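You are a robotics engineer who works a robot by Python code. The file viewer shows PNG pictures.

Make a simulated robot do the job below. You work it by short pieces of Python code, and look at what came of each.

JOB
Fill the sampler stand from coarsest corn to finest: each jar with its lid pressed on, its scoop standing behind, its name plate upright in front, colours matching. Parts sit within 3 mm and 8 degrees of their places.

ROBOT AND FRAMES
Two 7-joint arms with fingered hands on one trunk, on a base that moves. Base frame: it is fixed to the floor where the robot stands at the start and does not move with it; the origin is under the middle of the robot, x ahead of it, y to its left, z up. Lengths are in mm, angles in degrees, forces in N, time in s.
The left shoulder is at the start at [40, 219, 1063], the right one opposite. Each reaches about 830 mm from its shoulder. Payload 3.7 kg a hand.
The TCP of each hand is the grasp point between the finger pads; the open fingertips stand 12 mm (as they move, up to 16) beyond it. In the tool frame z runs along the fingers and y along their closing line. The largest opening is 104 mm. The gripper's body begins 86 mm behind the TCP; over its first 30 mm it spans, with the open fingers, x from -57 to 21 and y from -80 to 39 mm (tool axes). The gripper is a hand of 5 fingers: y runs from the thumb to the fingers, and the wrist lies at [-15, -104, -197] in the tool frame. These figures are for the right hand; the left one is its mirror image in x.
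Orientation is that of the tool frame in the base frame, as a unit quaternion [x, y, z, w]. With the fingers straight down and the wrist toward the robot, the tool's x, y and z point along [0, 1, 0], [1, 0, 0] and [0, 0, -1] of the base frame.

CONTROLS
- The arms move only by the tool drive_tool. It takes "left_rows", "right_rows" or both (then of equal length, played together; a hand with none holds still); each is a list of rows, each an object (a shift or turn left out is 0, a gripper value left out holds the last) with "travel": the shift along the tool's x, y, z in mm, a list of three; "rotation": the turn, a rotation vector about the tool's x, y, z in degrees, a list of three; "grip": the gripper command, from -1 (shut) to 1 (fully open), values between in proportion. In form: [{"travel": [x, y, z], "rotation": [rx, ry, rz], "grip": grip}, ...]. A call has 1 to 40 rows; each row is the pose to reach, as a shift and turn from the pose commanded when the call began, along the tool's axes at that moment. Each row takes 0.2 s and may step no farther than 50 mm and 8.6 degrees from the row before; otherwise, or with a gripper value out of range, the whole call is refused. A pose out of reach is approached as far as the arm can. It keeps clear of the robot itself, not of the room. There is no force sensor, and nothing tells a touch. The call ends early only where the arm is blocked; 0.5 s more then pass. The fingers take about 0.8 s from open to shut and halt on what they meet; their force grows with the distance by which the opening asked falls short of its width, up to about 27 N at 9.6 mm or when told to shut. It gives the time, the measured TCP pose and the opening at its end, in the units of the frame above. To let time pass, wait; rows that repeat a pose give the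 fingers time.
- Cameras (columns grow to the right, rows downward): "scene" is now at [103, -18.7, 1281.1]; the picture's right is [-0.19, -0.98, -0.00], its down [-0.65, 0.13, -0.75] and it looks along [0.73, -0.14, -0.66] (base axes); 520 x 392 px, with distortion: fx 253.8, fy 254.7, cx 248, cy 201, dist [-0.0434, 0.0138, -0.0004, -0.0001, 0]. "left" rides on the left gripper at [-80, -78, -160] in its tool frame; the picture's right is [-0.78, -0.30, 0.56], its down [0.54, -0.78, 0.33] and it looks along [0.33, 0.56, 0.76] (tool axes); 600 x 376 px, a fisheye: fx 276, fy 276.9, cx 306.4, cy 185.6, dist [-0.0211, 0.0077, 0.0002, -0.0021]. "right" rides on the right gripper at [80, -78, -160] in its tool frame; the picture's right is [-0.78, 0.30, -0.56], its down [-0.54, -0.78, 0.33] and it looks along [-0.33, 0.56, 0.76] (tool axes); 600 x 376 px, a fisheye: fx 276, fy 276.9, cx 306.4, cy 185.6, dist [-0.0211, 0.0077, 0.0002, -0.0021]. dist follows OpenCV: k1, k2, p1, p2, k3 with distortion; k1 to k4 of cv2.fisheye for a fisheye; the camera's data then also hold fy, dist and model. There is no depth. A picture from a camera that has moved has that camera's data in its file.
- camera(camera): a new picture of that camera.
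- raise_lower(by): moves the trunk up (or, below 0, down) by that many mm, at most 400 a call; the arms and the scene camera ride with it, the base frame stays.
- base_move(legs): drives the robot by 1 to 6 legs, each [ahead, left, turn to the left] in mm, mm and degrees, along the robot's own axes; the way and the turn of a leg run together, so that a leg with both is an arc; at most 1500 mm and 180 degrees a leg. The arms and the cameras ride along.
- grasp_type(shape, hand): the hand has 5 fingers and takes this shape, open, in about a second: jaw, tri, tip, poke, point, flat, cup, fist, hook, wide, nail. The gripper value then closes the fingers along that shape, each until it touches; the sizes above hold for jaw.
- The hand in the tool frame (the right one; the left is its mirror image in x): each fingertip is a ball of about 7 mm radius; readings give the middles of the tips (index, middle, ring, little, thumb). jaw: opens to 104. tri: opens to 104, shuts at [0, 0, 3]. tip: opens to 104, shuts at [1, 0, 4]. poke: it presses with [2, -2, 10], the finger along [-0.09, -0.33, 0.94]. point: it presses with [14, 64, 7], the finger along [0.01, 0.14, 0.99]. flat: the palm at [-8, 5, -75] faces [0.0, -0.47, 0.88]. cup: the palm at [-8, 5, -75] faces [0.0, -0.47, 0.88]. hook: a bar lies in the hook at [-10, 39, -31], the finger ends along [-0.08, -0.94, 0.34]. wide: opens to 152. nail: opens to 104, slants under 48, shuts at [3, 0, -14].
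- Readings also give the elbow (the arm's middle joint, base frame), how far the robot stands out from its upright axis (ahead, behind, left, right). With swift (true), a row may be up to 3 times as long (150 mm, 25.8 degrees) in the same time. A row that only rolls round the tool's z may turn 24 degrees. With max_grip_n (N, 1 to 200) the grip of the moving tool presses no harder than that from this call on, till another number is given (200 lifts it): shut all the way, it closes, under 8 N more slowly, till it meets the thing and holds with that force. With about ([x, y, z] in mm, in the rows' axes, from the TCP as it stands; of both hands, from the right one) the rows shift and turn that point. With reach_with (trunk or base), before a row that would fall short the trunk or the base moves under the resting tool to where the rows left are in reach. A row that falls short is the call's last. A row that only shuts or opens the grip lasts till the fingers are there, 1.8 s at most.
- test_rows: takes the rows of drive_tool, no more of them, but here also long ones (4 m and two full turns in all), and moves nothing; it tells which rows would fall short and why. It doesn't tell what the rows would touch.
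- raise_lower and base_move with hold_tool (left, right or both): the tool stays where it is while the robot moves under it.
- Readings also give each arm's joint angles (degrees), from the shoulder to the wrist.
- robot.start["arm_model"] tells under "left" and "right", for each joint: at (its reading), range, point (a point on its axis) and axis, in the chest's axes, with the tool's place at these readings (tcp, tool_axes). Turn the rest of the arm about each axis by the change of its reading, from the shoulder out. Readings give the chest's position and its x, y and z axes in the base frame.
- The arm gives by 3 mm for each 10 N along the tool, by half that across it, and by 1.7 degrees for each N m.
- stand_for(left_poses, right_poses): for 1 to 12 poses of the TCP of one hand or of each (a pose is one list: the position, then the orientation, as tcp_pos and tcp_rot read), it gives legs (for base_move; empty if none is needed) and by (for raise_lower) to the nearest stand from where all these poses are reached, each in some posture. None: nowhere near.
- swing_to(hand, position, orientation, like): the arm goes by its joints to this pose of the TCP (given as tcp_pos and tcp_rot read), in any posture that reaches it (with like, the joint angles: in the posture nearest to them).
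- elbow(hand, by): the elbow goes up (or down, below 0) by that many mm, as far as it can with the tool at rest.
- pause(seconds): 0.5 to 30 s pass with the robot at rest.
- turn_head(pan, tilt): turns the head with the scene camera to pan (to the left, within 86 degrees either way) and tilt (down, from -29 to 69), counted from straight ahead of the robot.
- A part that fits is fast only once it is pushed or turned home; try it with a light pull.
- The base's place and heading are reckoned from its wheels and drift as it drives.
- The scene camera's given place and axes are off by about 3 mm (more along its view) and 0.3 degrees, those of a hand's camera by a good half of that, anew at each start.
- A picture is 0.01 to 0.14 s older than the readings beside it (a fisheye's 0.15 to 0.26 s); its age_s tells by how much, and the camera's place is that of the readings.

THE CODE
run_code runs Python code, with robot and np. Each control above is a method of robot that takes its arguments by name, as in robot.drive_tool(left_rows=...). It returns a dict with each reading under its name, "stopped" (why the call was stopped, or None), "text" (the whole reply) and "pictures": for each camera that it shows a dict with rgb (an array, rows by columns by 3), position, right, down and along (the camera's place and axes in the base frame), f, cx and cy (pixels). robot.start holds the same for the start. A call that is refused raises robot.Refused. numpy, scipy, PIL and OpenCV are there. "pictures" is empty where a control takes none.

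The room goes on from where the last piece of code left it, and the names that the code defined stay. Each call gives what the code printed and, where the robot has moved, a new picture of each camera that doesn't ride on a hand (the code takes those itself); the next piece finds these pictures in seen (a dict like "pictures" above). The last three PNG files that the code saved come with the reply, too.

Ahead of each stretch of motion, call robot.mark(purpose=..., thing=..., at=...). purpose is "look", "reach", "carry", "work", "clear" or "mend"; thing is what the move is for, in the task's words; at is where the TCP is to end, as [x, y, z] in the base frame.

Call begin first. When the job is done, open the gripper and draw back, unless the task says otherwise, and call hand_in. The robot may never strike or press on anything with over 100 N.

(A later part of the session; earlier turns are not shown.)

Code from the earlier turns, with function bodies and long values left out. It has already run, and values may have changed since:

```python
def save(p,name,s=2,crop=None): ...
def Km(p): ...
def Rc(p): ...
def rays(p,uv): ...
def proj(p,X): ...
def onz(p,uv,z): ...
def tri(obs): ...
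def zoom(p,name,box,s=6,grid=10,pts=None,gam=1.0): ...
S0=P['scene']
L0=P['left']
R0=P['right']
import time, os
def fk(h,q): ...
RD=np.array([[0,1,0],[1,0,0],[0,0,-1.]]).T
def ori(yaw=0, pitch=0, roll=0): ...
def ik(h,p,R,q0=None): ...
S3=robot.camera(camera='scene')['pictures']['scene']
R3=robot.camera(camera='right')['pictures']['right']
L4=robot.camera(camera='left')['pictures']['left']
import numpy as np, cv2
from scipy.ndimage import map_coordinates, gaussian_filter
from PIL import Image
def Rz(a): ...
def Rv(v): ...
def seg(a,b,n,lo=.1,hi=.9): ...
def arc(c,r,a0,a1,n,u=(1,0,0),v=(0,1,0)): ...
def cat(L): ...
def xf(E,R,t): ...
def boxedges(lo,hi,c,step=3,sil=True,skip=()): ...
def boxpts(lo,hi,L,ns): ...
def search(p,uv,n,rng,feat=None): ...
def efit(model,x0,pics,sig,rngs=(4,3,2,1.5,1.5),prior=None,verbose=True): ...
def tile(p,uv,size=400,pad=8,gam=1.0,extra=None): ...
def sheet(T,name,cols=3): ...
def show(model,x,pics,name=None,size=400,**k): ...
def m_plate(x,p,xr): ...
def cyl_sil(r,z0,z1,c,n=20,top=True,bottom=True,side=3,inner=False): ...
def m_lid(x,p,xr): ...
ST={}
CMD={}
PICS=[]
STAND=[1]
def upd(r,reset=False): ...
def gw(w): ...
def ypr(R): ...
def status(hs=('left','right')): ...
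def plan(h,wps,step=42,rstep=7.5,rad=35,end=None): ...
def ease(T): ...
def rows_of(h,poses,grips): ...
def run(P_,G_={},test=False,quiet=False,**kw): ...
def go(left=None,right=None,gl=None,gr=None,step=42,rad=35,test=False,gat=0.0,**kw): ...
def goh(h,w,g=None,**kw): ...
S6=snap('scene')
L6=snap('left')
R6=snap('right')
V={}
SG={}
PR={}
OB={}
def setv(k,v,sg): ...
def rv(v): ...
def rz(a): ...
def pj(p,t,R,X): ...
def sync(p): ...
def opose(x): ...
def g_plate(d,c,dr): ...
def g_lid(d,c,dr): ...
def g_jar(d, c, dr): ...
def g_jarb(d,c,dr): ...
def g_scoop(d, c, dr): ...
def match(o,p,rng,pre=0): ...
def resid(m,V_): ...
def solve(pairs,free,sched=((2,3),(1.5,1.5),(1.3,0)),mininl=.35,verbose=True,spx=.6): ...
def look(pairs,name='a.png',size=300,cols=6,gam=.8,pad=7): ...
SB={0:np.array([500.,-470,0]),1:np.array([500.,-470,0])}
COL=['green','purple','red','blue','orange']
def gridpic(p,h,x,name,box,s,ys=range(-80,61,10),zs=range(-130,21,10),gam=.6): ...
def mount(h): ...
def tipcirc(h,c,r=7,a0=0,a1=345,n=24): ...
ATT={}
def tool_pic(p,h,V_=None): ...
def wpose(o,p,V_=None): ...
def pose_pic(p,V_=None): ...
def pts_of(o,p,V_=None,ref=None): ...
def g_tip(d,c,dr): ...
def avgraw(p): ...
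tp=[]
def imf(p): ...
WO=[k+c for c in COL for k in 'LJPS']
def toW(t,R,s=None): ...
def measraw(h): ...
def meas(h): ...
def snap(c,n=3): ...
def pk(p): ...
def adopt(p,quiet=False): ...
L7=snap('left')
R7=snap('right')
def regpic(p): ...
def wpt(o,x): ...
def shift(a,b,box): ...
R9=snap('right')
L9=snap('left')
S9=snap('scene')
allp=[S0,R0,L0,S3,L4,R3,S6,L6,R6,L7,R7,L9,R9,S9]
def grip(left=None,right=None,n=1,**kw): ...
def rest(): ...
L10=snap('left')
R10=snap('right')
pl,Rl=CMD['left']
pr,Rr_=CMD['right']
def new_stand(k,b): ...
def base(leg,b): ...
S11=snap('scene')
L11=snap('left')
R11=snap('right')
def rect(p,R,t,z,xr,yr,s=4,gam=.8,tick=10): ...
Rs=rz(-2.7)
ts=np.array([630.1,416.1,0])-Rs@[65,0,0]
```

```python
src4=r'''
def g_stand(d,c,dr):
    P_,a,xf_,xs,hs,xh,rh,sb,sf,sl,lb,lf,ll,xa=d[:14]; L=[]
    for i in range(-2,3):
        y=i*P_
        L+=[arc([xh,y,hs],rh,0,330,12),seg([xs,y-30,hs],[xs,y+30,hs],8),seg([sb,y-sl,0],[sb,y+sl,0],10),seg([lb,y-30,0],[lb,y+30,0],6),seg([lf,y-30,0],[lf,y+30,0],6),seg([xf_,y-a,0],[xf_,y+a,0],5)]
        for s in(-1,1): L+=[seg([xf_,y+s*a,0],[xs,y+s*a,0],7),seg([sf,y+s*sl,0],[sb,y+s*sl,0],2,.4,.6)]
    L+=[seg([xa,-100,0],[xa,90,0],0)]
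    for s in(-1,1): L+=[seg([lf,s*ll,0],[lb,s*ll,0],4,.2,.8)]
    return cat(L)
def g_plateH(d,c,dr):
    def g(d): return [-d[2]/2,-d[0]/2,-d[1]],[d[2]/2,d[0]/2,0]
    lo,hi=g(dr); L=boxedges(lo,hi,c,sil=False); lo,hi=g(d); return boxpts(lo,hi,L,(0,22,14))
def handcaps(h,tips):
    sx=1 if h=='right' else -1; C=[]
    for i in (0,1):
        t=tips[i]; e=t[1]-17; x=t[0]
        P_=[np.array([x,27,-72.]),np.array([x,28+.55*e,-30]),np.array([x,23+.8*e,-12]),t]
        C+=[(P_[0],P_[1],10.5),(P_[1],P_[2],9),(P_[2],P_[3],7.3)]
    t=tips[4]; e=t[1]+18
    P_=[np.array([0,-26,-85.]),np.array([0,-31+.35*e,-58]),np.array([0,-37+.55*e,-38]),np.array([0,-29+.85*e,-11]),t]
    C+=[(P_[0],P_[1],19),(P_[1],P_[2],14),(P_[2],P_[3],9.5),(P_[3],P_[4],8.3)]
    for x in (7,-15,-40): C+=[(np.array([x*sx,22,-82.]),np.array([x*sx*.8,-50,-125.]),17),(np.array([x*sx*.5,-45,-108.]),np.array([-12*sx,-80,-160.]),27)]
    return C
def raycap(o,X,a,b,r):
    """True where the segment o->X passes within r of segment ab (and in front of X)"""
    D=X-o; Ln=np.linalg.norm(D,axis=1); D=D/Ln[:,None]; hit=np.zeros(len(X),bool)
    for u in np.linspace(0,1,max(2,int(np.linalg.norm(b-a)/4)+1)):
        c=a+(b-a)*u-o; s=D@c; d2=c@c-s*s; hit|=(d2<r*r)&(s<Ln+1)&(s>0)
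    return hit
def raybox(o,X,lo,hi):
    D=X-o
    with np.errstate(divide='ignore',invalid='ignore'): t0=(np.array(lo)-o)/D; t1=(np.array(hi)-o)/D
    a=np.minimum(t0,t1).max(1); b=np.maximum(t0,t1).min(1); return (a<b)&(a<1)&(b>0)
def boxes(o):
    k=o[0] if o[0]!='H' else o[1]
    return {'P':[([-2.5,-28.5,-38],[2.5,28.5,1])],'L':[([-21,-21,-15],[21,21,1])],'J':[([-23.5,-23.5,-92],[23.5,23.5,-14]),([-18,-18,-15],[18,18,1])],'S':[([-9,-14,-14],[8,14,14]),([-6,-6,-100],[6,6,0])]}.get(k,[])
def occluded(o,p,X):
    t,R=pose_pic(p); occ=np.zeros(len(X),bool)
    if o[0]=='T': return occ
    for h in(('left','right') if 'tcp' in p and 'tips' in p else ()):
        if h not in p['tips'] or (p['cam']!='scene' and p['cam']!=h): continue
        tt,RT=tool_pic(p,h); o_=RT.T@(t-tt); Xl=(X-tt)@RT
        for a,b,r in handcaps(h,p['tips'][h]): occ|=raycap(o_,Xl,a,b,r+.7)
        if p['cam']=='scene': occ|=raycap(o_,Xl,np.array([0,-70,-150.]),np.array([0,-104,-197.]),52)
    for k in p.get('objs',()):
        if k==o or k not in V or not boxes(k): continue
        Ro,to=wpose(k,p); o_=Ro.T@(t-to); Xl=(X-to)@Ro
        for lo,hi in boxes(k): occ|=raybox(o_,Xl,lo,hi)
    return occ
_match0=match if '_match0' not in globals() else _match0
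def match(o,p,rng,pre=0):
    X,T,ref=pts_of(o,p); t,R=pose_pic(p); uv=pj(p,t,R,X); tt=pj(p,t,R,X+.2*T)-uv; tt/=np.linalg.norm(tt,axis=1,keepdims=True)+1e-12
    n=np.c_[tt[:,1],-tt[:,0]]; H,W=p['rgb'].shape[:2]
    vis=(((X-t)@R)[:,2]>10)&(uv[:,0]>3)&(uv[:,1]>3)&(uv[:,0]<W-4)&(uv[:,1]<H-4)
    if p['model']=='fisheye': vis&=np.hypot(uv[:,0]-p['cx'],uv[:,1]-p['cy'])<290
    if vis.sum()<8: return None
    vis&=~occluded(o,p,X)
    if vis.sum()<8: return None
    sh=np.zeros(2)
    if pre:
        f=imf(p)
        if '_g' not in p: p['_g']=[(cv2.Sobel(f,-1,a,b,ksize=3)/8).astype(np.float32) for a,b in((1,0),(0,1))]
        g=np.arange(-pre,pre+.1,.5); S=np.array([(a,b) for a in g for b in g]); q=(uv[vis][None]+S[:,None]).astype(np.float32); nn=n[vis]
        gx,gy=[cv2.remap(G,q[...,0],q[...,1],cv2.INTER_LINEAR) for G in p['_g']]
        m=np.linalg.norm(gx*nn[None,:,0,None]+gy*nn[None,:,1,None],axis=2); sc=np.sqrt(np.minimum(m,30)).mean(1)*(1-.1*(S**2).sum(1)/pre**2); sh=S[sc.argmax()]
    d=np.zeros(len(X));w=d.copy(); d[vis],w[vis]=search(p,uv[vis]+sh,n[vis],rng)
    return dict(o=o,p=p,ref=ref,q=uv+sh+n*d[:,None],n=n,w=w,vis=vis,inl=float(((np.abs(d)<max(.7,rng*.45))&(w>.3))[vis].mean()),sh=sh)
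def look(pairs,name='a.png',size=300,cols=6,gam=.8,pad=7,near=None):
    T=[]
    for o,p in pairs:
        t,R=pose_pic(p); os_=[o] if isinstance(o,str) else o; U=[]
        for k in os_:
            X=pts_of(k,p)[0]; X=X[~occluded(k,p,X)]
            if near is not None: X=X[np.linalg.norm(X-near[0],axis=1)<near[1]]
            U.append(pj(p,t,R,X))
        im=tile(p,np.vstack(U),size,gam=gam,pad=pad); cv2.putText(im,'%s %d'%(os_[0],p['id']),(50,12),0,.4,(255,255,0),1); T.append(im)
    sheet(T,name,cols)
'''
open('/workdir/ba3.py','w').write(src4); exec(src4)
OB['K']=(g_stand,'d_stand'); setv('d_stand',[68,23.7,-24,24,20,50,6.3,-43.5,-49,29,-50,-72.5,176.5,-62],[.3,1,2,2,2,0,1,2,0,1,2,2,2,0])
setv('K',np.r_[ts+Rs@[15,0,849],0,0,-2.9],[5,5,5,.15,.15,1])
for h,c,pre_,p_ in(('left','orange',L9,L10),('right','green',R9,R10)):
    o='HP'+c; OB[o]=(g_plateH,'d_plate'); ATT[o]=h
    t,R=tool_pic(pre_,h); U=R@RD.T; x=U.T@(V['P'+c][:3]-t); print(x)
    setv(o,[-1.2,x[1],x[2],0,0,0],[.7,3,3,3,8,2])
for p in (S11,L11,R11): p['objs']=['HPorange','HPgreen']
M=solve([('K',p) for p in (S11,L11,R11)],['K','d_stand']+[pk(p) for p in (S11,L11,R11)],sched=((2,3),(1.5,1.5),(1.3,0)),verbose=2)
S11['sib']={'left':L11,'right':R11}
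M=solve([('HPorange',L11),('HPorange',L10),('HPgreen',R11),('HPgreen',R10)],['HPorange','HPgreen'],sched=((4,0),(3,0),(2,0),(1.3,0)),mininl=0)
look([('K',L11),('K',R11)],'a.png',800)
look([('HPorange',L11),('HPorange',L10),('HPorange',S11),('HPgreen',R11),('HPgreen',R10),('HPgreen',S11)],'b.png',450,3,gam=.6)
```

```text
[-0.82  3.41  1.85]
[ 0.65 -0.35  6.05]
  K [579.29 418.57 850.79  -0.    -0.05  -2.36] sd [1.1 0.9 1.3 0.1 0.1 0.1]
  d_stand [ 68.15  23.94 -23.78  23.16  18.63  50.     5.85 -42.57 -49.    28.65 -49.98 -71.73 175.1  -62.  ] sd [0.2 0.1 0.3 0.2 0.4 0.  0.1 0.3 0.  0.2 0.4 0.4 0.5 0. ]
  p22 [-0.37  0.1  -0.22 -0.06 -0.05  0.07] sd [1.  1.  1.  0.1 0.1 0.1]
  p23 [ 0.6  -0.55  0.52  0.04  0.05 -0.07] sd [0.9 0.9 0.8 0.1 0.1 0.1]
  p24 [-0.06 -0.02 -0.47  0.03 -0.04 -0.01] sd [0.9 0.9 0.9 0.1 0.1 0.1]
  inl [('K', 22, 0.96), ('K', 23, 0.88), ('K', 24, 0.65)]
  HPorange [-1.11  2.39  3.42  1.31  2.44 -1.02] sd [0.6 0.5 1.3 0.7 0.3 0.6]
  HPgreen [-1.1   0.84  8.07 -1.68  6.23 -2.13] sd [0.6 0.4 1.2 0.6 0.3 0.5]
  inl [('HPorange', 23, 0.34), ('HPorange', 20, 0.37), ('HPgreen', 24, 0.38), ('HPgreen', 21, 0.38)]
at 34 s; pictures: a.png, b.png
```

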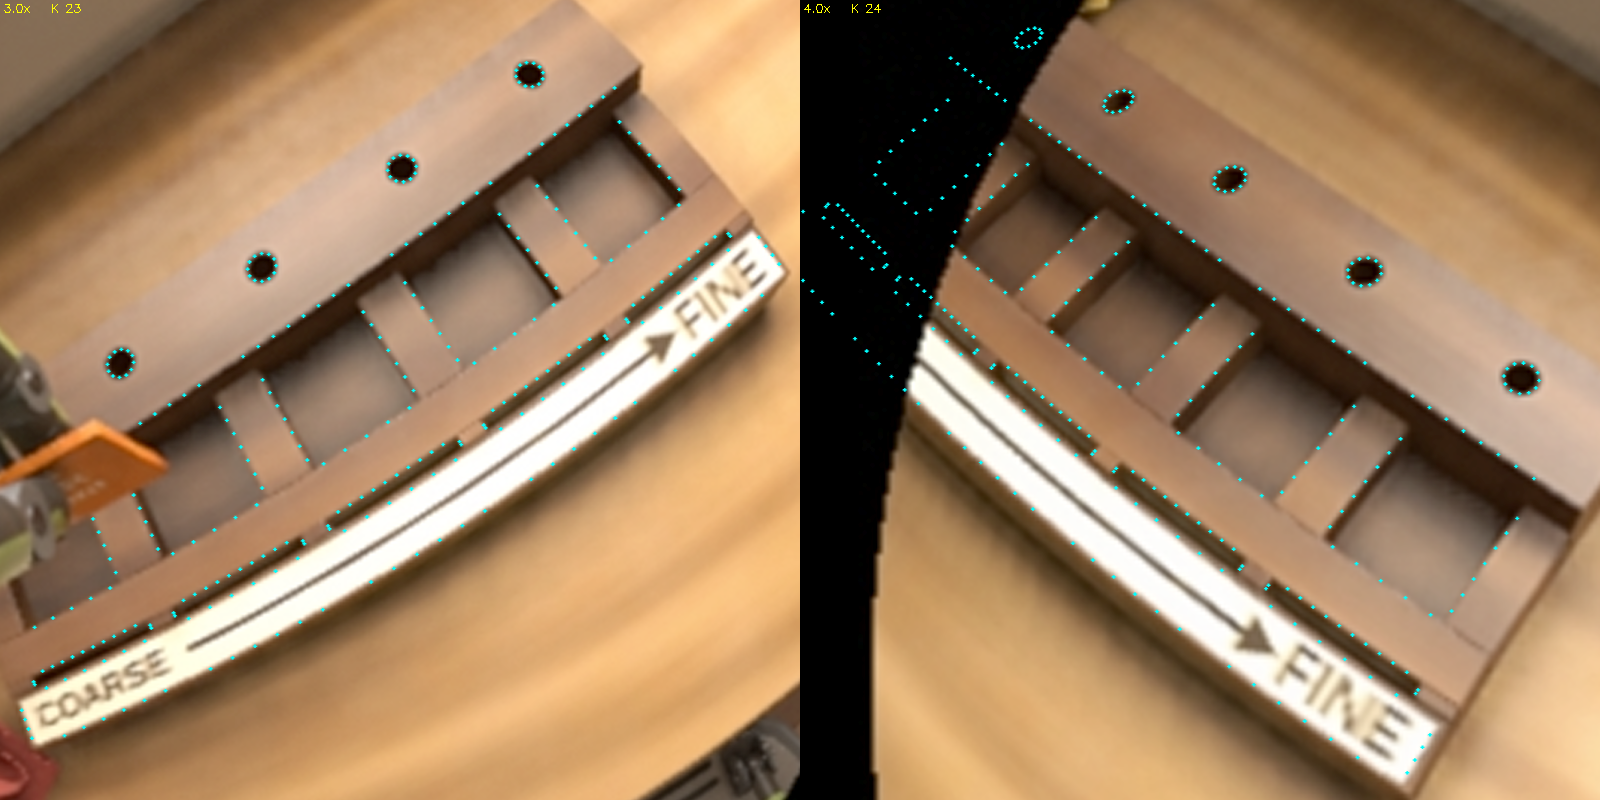

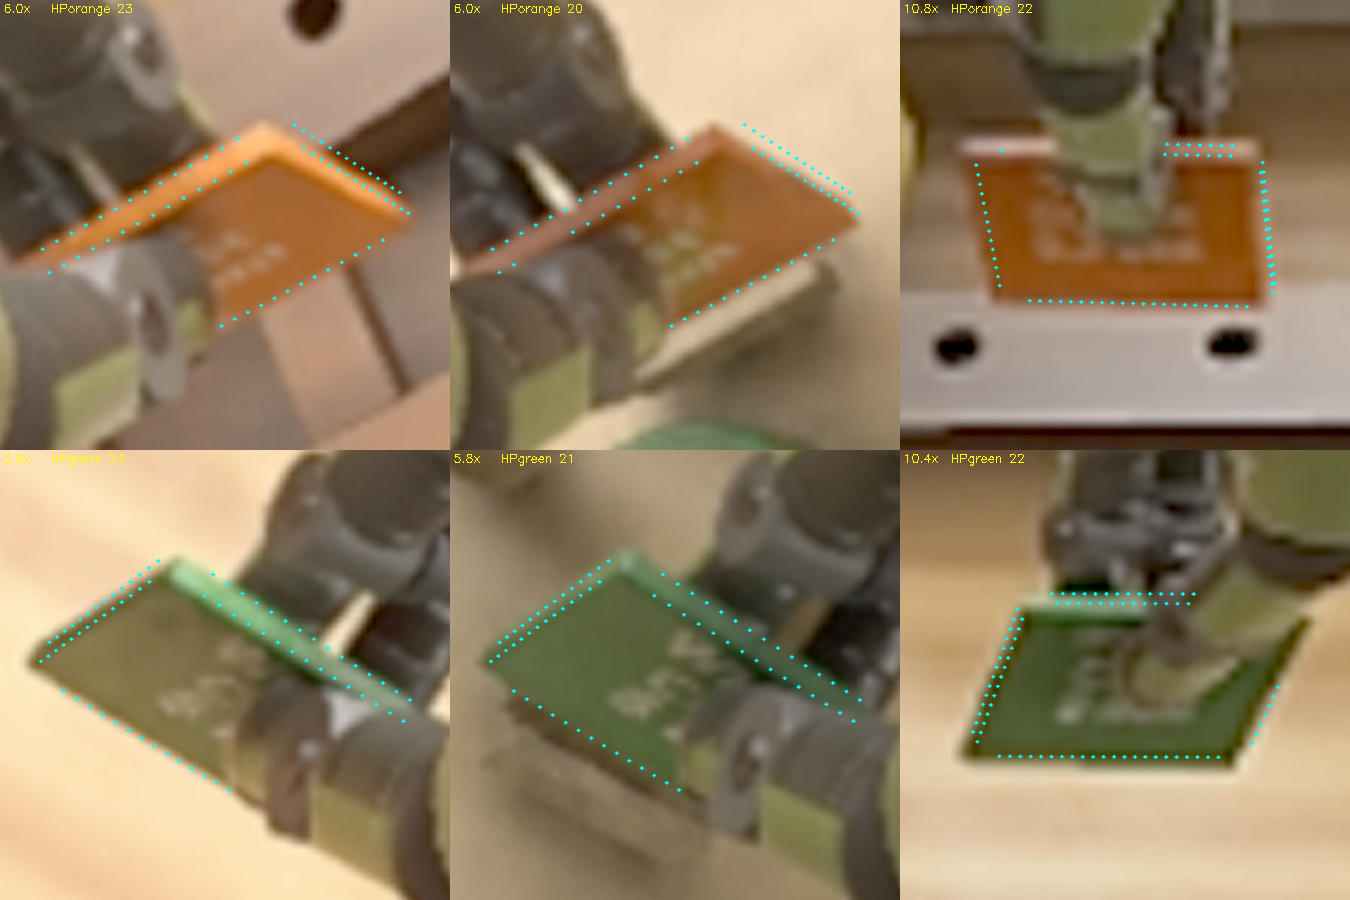

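```python
def g_plateH(d,c,dr):
    def g(d): return [-d[2]/2,-d[0]/2,-d[1]],[d[2]/2,d[0]/2,0]
    lo,hi=g(dr); L=boxedges(lo,hi,c); lo,hi=g(d); return boxpts(lo,hi,L,(0,26,14))
for o in('HPorange','HPgreen'): OB[o]=(g_plateH,'d_plateH')
setv('d_plateH',[55,37.5,3.7],[.7,1.2,.5])
V['HPorange']=np.array([-1.2,3.5,2,0,0,0.]);V['HPgreen']=np.array([-.6,0,6,0,6,0.]); PR['HPgreen'][0]=-.6; PR['HPgreen'][4]=6
for o in('HPorange','HPgreen'): SG[o][:]=[.7,1.5,1.2,1,8,1.2]
S11b=dict(S11); S11b['id']=len(PICS); PICS.append(S11b); regpic(S11b)
M=solve([('HPorange',L11),('HPorange',L10),('HPgreen',R11),('HPgreen',R10),('HPorange',S11),('HPgreen',S11b)],['HPorange','HPgreen','d_plateH',pk(S11b)],sched=((4,0),(3,0),(2,0),(1.3,0)),mininl=0,verbose=2)
look([('HPorange',L11),('HPorange',L10),('HPorange',S11),('HPgreen',R11),('HPgreen',R10),('HPgreen',S11b)],'b.png',450,3,gam=.6)
```

```text
HPorange [-0.49  4.91  3.99  0.74  2.85 -0.69] sd [0.3 0.3 0.6 0.6 0.7 0.5]
  HPgreen [-0.41 -0.81  6.41  0.76  5.44 -1.3 ] sd [0.5 0.4 0.9 0.6 0.7 0.5]
  d_plateH [54.23 38.43  3.81] sd [0.4 0.6 0.4]
  p25 [ 0.11  0.26  0.31 -0.01 -0.   -0.  ] sd [1.  0.9 1.1 0.1 0.1 0.1]
  inl [('HPorange', 23, 0.39), ('HPorange', 20, 0.49), ('HPgreen', 24, 0.57), ('HPgreen', 21, 0.44), ('HPorange', 22, 0.75), ('HPgreen', 25, 0.74)]
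at 34 s; pictures: b.png
```

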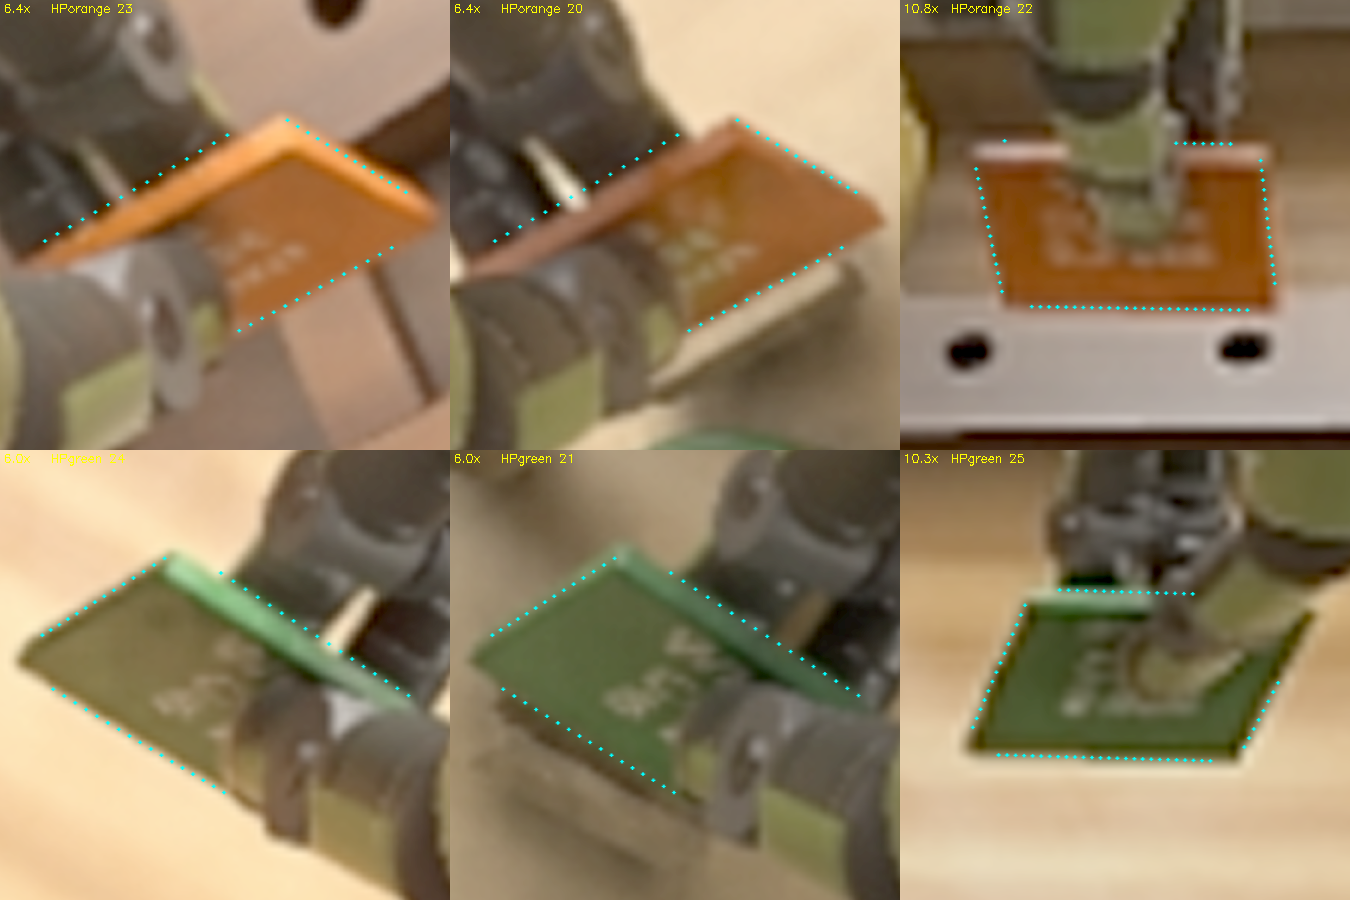

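```python
def imf(p):
    if '_f3' not in p:
        b=gaussian_filter(np.asarray(p['rgb'],float),(.4,.4,0)); y=b.mean(2,keepdims=True)
        p['_f3']=(b-y)*1.5+.5*y; p.pop('_g',None); p.pop('_f2',None); p.pop('_f',None)
    return p['_f3']
for p in PICS: p.pop('_g',None)
for p in allp: p['objs']=list(WO)
for p in (L10,R10): p['objs']=[o for o in WO if o not in('Porange','Pgreen')]+['HPorange','HPgreen']
for o in('HPorange','HPgreen'): OB[o]=(g_plateH,'d_plate')
allp=[S0,R0,L0,S3,L4,R3,S6,L6,R6,L7,R7,L9,R9,S9]
pairs=[(o,p) for o in WO for p in allp]+tp+[(o,p) for o in WO if o not in('Porange','Pgreen') for p in (L10,R10)]+[('K',p) for p in (S11,L11,R11)]
t0=time.time()
M=solve(pairs,WO+[o for o,p in tp]+['K','d_stand','s0','d_tip','d_plate','d_lid','d_jar','d_scoop','m_scene','m_left','m_right']+[pk(p) for p in allp+[L10,R10,S11,L11,R11]],sched=((1.5,1.5),(1.3,0)),mininl=.5,verbose=0)
for k in WO+['K','d_stand','s0','d_tip','d_plate','d_lid','d_jar','d_scoop','m_scene','m_left','m_right']: print(k,V[k].round(2))
print(time.time()-t0)
V['HPorange']=np.array([-1.2,3.5,2,0,0,0.]);V['HPgreen']=np.array([-.6,0,6,0,6,0.])
M=solve([('HPorange',L11),('HPorange',L10),('HPgreen',R11),('HPgreen',R10)],['HPorange','HPgreen'],sched=((4,0),(3,0),(2,0),(1.3,0)),mininl=0,verbose=2)
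look([('HPorange',L11),('HPorange',L10),('Pblue',R9),('Ppurple',L9),('HPgreen',R11),('HPgreen',R10),('Pred',L9),('Ppurple',R9)],'b.png',400,4,gam=.6)
```

```text
Lgreen [ 465.23 -368.33  843.8     0.      0.     -2.  ]
Jgreen [ 436.35 -496.85  921.69    0.      0.     43.53]
Pgreen [ 463.17 -741.82  869.04    0.      0.74   -2.34]
Sgreen [ 560.69 -708.37  931.28   -0.32   -0.49   -2.35]
Lpurple [ 614.44 -687.19  844.57    0.      0.     -2.  ]
Jpurple [ 621.97 -554.77  921.42    0.      0.     30.86]
Ppurple [ 494.45 -563.46  868.17    0.      0.72   -2.43]
Spurple [ 497.25 -306.62  930.07   -0.19   -0.35   -1.3 ]
Lred [ 588.49 -311.63  843.62    0.      0.     -2.  ]
Jred [ 616.63 -391.77  921.12    0.      0.    -11.47]
Pred [ 497.92 -473.63  868.03    0.      0.3    -2.34]
Sred [ 509.02 -706.67  931.38    0.07   -0.48   -2.1 ]
Lblue [ 546.98 -525.06  844.01    0.      0.     -2.  ]
Jblue [ 403.72 -601.44  922.22    0.      0.    -42.91]
Pblue [ 466.92 -652.17  868.43    0.      0.75   -2.41]
Sblue [ 506.33 -770.06  931.62   -0.27   -0.48   -2.1 ]
Lorange [ 671.43 -319.51  843.4     0.      0.     -2.  ]
Jorange [ 689.8  -787.81  921.13    0.      0.    -30.47]
Porange [ 499.33 -384.16  866.5     0.     -3.7    -1.87]
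Sorange [ 558.4  -771.97  931.17   -0.74   -0.73   -1.08]
K [579.42 418.68 850.62  -0.01  -0.06  -2.37]
d_stand [ 68.16  23.99 -23.82  23.43  18.59  50.     5.95 -42.53 -49.    28.76 -50.16 -71.43 174.97 -62.  ]
s0 [ 1.21  8.31 -0.07]
d_tip [6.67]
d_plate [55.1  38.89  3.17]
d_lid [21.6  15.05]
d_jar [16.51 45.36 16.97 26.45 42.   92.  ]
d_scoop [14.13  8.74  6.1   5.62 78.   13.14]
m_scene [ 0.69  1.44  0.9  -0.25 -0.27  0.1 ]
m_left [-1.77  0.68  3.94 -0.12  0.14 -0.05]
m_right [-1.1  -0.   -1.53 -0.09 -0.1  -0.05]
35.0149359703064
  HPorange [-0.64  4.71  2.98  0.11  2.53 -0.82] sd [0.4 0.3 0.9 0.5 0.3 0.5]
  HPgreen [-0.39 -0.81  6.53  0.63  5.59 -0.97] sd [0.5 0.3 0.9 0.6 0.3 0.5]
  inl [('HPorange', 23, 0.55), ('HPorange', 20, 0.54), ('HPgreen', 24, 0.56), ('HPgreen', 21, 0.46)]
at 34 s; pictures: b.png
```

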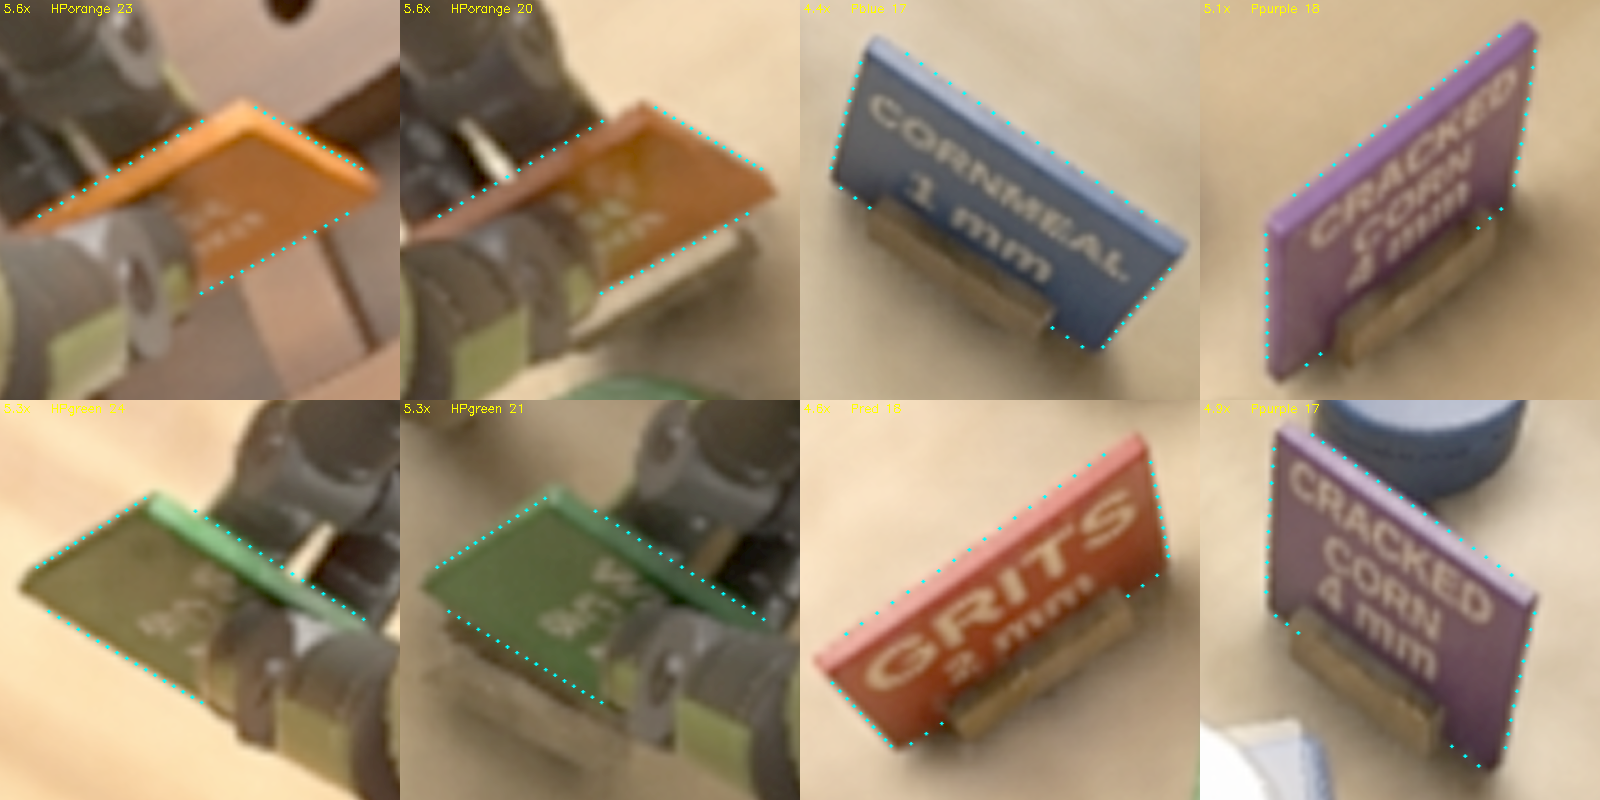

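```python
def imf(p):
    if '_f4' not in p:
        b=gaussian_filter(np.asarray(p['rgb'],float),(.4,.4,0)); f=np.log(np.maximum(b,0)+90)*210; y=f.mean(2,keepdims=True)
        p['_f4']=(f-y)*1.7+.45*y
        for k in('_g','_f2','_f3','_f'): p.pop(k,None)
    return p['_f4']
for p in PICS: p.pop('_g',None)
V['d_plate']=np.array([54.3,37.6,3.1]); V['d_lid']=np.array([21.4,14.6]); V['d_jar']=np.array([16.5,44.9,16.4,26.5,42,92.]); V['d_scoop']=np.array([13.85,8.5,6.7,5.25,78,12.7])
M=solve([('HPorange',L11),('HPorange',L10),('HPgreen',R11),('HPgreen',R10)],['HPorange','HPgreen'],sched=((2,0),(1.3,0)),mininl=0,verbose=2)
def hold_pose(o,Rw,tw):
    Ro,to=opose(V[o]); U=Rw@Ro.T; return tw-U@to,U@RD
def slot(c,dz,dx=-45.4):
    Rk,tk=opose(V['K']); y=(2-COL.index(c))*V['d_stand'][0]; return Rk,tk+Rk@[dx,y,V['d_plate'][1]+dz]
adopt(L11);adopt(R11)
p,R=hold_pose('HPorange',*slot('orange',8)); print(p,ypr(R))
robot.mark(purpose='carry',thing='orange name plate',at=p.tolist())
go(left=[(p+[0,25,45],R),(p,R)],right=[([500,-10,990],None)],step=40,rad=30); rest()
L12=snap('left'); L12['objs']=['HPorange']
M=solve([('K',L12),('HPorange',L12)],[pk(L12),'HPorange'],sched=((2,3),(1.5,0),(1.3,0)),verbose=2,mininl=0); adopt(L12)
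look([(['HPorange','K'],L12)],'a.png',900,near=(p,75),gam=.7)
```

```text
HPorange [-0.43  4.47  3.19  0.38  3.62 -0.55] sd [0.4 0.3 0.9 0.6 0.3 0.6]
  HPgreen [-0.3  -0.48  6.73  1.11  6.88 -0.81] sd [0.5 0.3 0.9 0.6 0.3 0.5]
  inl [('HPorange', 23, 0.4), ('HPorange', 20, 0.54), ('HPgreen', 24, 0.55), ('HPgreen', 21, 0.51)]
left true tcp [552.8 486.6 999.2] ypr [-3.6 -0.4 -0.2] vs cmd [0.6 0.8 1. ] [-0.1 -0.1  0. ]
right true tcp [506.1 121.9 999.6] ypr [-3.4 -0.1 -0.1] vs cmd [-0.1 -0.4  0.2] [ 0.1 -0.   0. ]
[528.87 279.85 893.06] [-1.81  3.68 -0.39]
left tcp [529.1 280.5 891.5] ypr [-1.9  3.8 -0.3] err [ 0.2  0.7 -1.6] [ 0.  -0.1 -0.1] w 0.7 q [83, -1, -94, 90, 42, -89, 95] t 35.6
right tcp [499.4 -10.5 991.4] ypr [-3.5 -0.1 -0.1] err [-0.6 -0.5  1.4] [ 0.  -0.1 -0. ] w 0.1 q [51, 80, -38, 110, 71, -72, 28] t 35.6
  p26 [ 0.39 -0.39 -0.4   0.02  0.03  0.  ] sd [0.5 0.5 0.5 0.1 0.1 0.1]
  HPorange [-0.2   3.97  3.57 -0.11  6.18 -1.25] sd [0.5 0.4 0.9 0.6 0.3 0.7]
  inl [('K', 26, 0.11), ('HPorange', 26, 0.56)]
left true tcp [527.9 278.9 891.5] ypr [-2.   3.8 -0.4] vs cmd [-0.9 -1.  -1.5] [-0.  -0.1 -0.2]
at 36 s; pictures: scene, a.png
```

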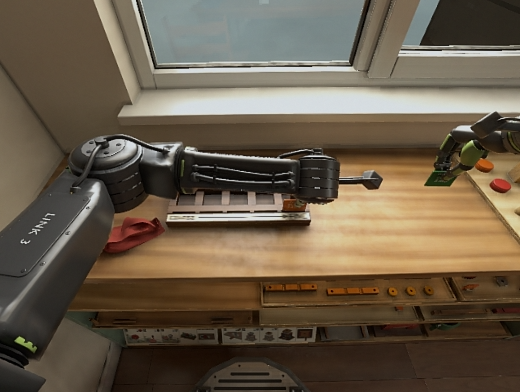

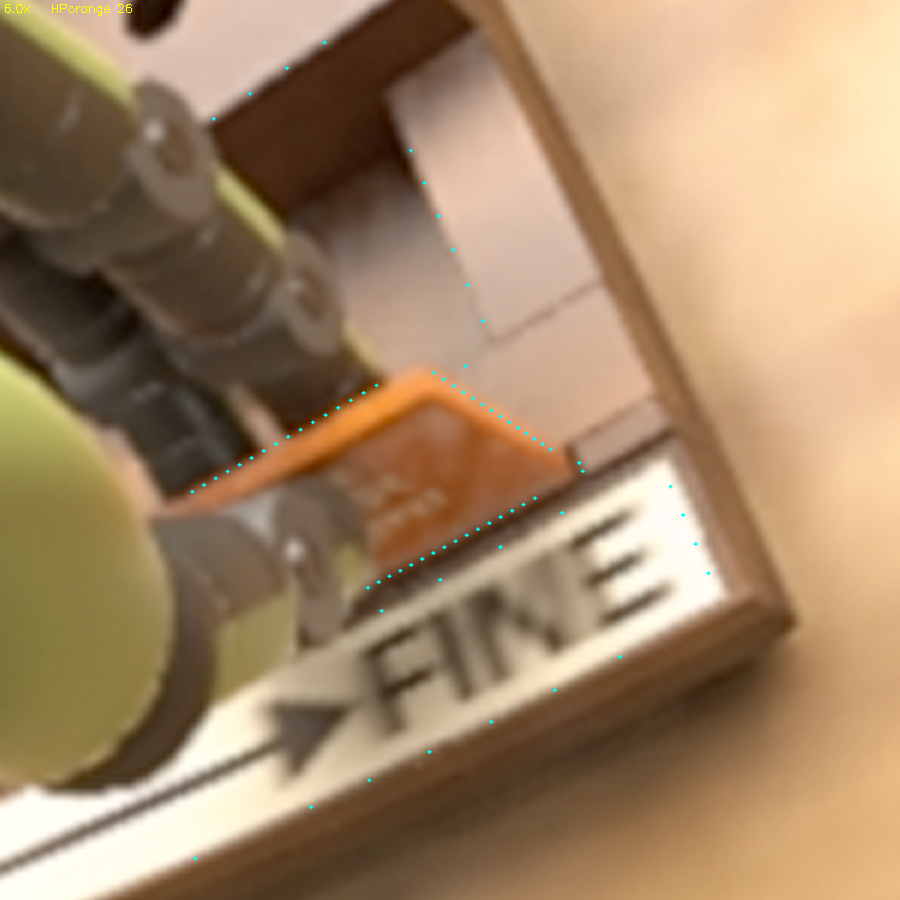

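```python
def full(p,os_,name='a.png',s=2.3,box=None,gam=.8,M=None):
    box=box or (0,0,p['rgb'].shape[1],p['rgb'].shape[0])
    im=np.asarray(p['rgb']).clip(0,255).astype(np.uint8)[box[1]:box[3],box[0]:box[2]]
    im=cv2.resize(im,None,fx=s,fy=s,interpolation=cv2.INTER_CUBIC); im=(255*(im/255.)**gam).astype(np.uint8).copy()
    f=lambda u:tuple(int(v*8) for v in (u-box[:2]+.5)*s-.5)
    for o in os_:
        X=pts_of(o,p)[0]; X=X[~occluded(o,p,X)]
        for u in pj(p,*pose_pic(p),X): cv2.circle(im,f(u),10,(0,255,255),-1,cv2.LINE_AA,3)
    for m in M or []:
        if m['p'] is p:
            for u in m['q'][m['w']>.3]: cv2.circle(im,f(u),8,(255,0,255),-1,cv2.LINE_AA,3)
    if name: Image.fromarray(im).save(name)
    return im
full(L12,['K','HPorange'],box=(100,60,480,376),s=3.5,M=M)
sheet([full(p,[],None,box=(300,205,380,270),s=6) for p in (L10,L11,L12)],'b.png')
```

```text
at 36 s; pictures: a.png, b.png
```

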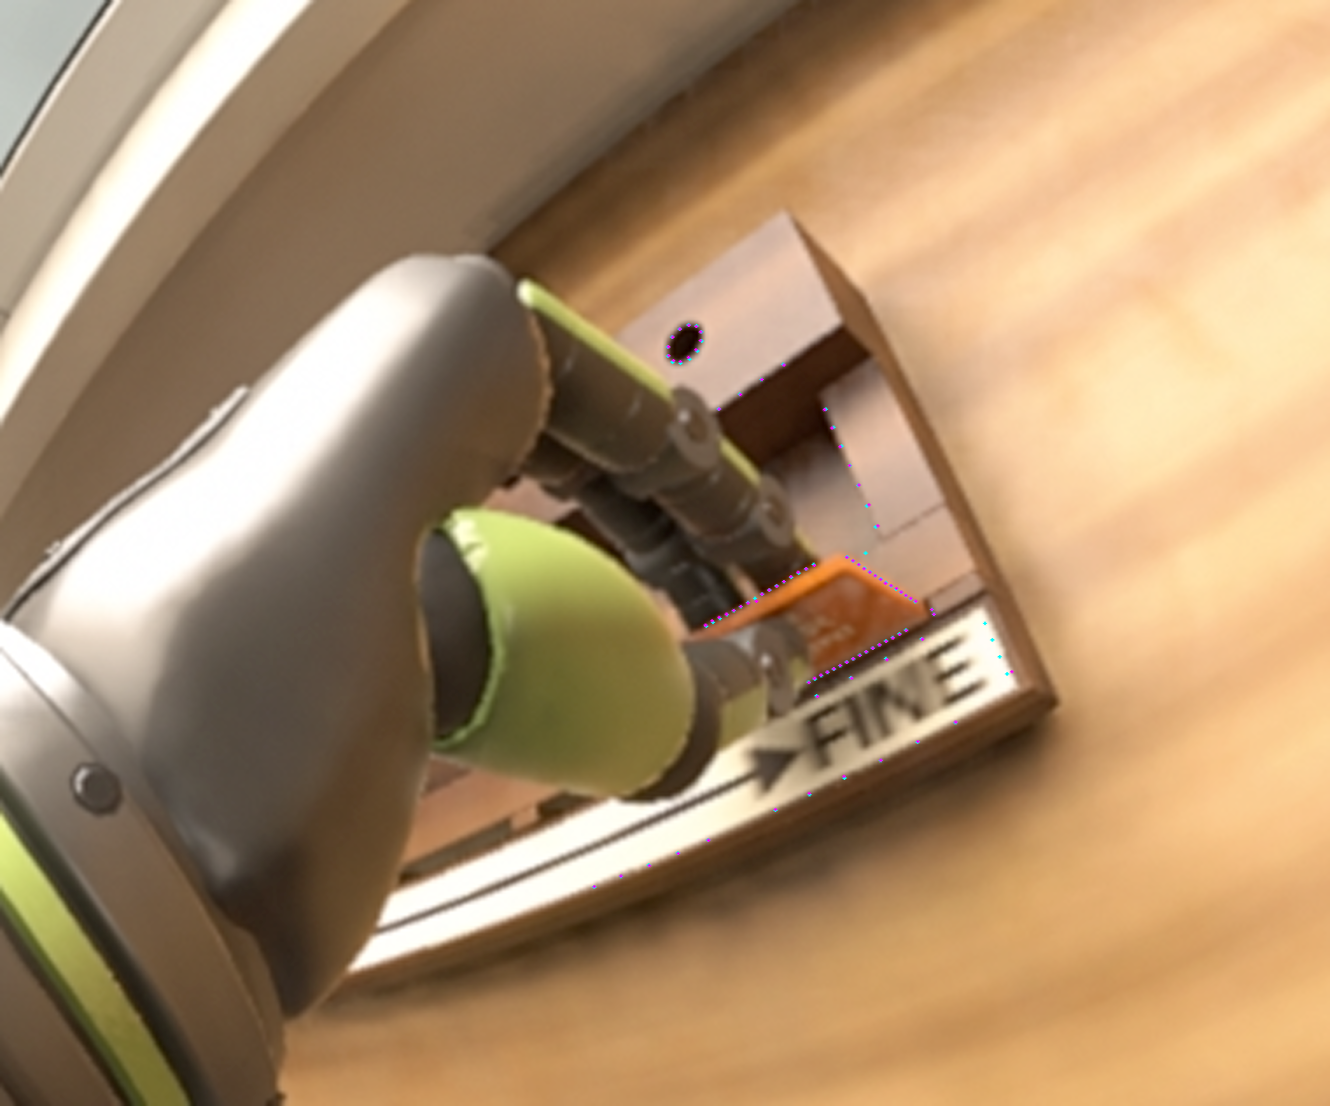

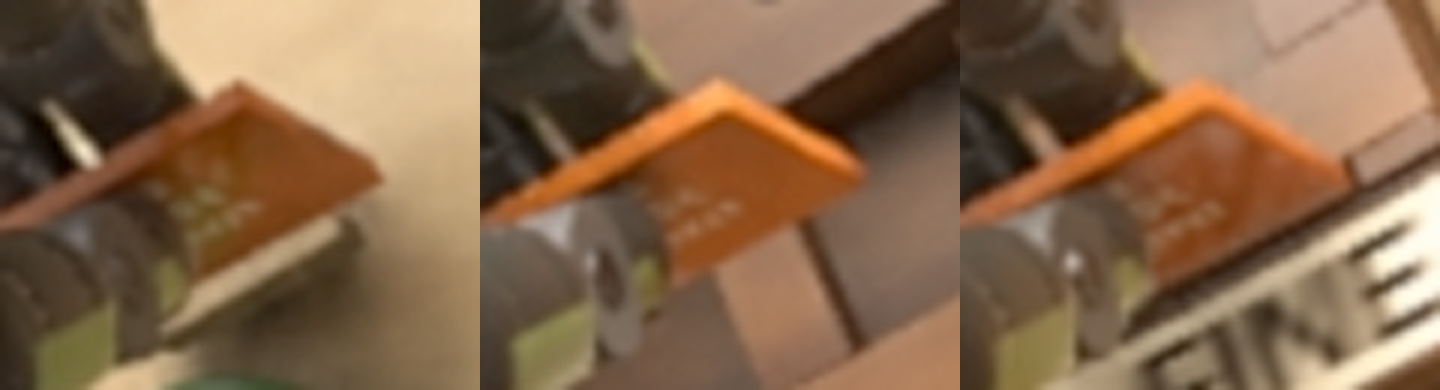

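```python
FEAT=['c']
_imc=imf
def imf(p):
    if FEAT[0]=='c': return _imc(p)
    if '_fy' not in p:
        b=gaussian_filter(np.asarray(p['rgb'],float),(.4,.4,0)); y=b.mean(2,keepdims=True); p['_fy']=(b-y)*.6+.7*y
    return p['_fy']
_m1=match
def match(o,p,rng,pre=0):
    f='y' if o[0] in 'KT' else 'c'
    if p.get('_gf')!=f: p.pop('_g',None); p['_gf']=f
    FEAT[0]=f; m=_m1(o,p,rng,pre); FEAT[0]='c'; return m
def g_stand(d,c,dr):
    P_,a,xf_,xs,hs,xh,rh,sb,sf,sl,lb,lf,ll,xa,Lh,xb=d[:16]; L=[]
    for i in range(-2,3):
        y=i*P_
        L+=[arc([xh,y,hs],rh,0,337.5,16),seg([xs,y-36,hs],[xs,y+36,hs],12),seg([sb,y-sl,0],[sb,y+sl,0],14),seg([lb,y-36,0],[lb,y+36,0],8),seg([lf,y-36,0],[lf,y+36,0],8),seg([xb,y-36,hs],[xb,y+36,hs],6)]
        for s in(-1,1):
            L+=[seg([sf,y+s*sl,0],[sb,y+s*sl,0],3,.35,.65)]
            if (c[1]-(i*dr[0]+s*dr[1]))*s<-8: L+=[seg([xf_,y+s*a,0],[xs,y+s*a,0],9)]
    for s in(-1,1): L+=[seg([lf,s*ll,0],[lb,s*ll,0],6,.2,.8),seg([xf_-15,s*Lh,0],[xs,s*Lh,0],8),seg([xs,s*Lh,hs],[xb,s*Lh,hs],8)]
    return cat(L)
OB['K']=(g_stand,'d_stand')
setv('d_stand',np.r_[V['d_stand'],178.5,68.5],[.3,1,0,2,2,0,1,2,0,1,2,2,2,0,2,2]); V['d_stand'][10:13]=[-49.3,-71.8,176]
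M=solve([('K',p) for p in (S11,L11,R11,L12)],['K','d_stand']+[pk(p) for p in (S11,L11,R11,L12)],sched=((2,2),(2,0),(1.3,0)),verbose=2,mininl=0)
full(L12,['K','HPorange'],box=(230,110,420,330),s=5.5,M=M)
```

```text
K [579.5  418.86 850.36  -0.03  -0.09  -2.36] sd [0.9 0.8 1.1 0.1 0.1 0.1]
  d_stand [ 68.13  24.1  -23.82  23.42  18.78  50.     5.96 -42.42 -49.    28.77 -50.09 -71.4  175.5  -62.   178.15  69.9 ] sd [0.2 0.1 0.  0.1 0.4 0.  0.1 0.3 0.  0.1 0.3 0.4 0.5 0.  0.5 0.2]
  p22 [-0.31  0.04 -0.29 -0.06 -0.05  0.04] sd [1.  1.  0.9 0.1 0.1 0.1]
  p23 [ 0.48 -0.56  0.37  0.01  0.01 -0.03] sd [0.8 0.8 0.7 0.1 0.1 0.1]
  p24 [-0.41 -0.19 -0.    0.04 -0.02 -0.01] sd [0.8 0.8 0.8 0.1 0.1 0.1]
  p26 [ 0.06 -0.01 -0.4   0.01  0.04  0.01] sd [0.8 0.8 0.7 0.1 0.1 0.1]
  inl [('K', 22, 0.95), ('K', 23, 0.81), ('K', 24, 0.64), ('K', 26, 0.15)]
at 36 s; pictures: a.png
```

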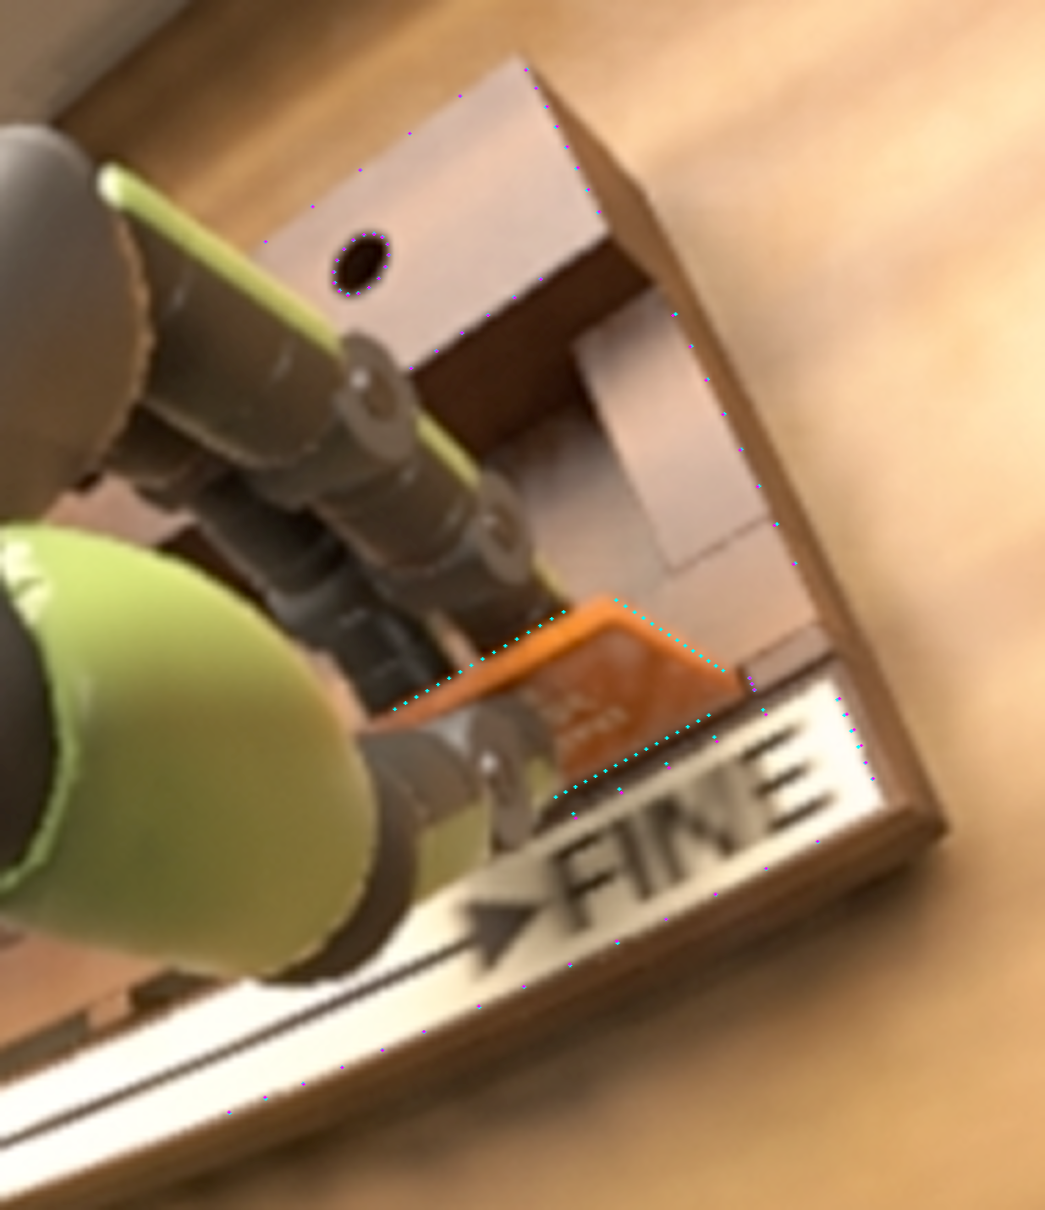

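```python
def prof(p,y0,y1,xs=np.arange(-56,-36,.5),z=0):
    Rk,tk=opose(V['K']); Y,X=np.meshgrid(np.linspace(y0,y1,12),xs); Q=np.c_[X.ravel(),Y.ravel(),np.full(X.size,z)]@Rk.T+tk
    uv=pj(p,*pose_pic(p),Q); return map_coordinates(np.asarray(p['rgb']).mean(2),[uv[:,1],uv[:,0]],order=3).reshape(X.shape).mean(1)
xs=np.arange(-56,-36,.5)
im=np.full((520,1240,3),255,np.uint8)
for (n,p,a,b),col in zip([('L12 slot4',L12,-48,-42),('L12 div',L12,-175,-168),('L12 div34',L12,-37,-31),('L12 slot3',L12,0,25),('L11 slot4',L11,-90,-50),('R11 slot5',R11,-155,-115),('R11 div',R11,-175,-168)],[(255,0,0),(0,150,0),(0,0,255),(200,0,200),(0,0,0),(255,140,0),(0,170,170)]):
    v=prof(p,a,b); cv2.polylines(im,[np.c_[(xs+56)*60+20,510-v*2].astype(np.int32)],False,col,2); cv2.putText(im,n,(1050,20+20*[(255,0,0),(0,150,0),(0,0,255),(200,0,200),(0,0,0),(255,140,0),(0,170,170)].index(col)),0,.6,col,2)
for x in range(-56,-36): cv2.line(im,((x+56)*60+20,0),((x+56)*60+20,510),(200,200,200),1); cv2.putText(im,str(x),((x+56)*60+5,515),0,.45,(0,0,0),1)
Image.fromarray(im).save('a.png')
Rk,tk=opose(V['K']); sheet([rect(L12,Rk,tk,0,(-75,-20),(-185,-20),8,gam=1,tick=5)],'b.png')
```

```text
at 36 s; pictures: a.png, b.png
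```

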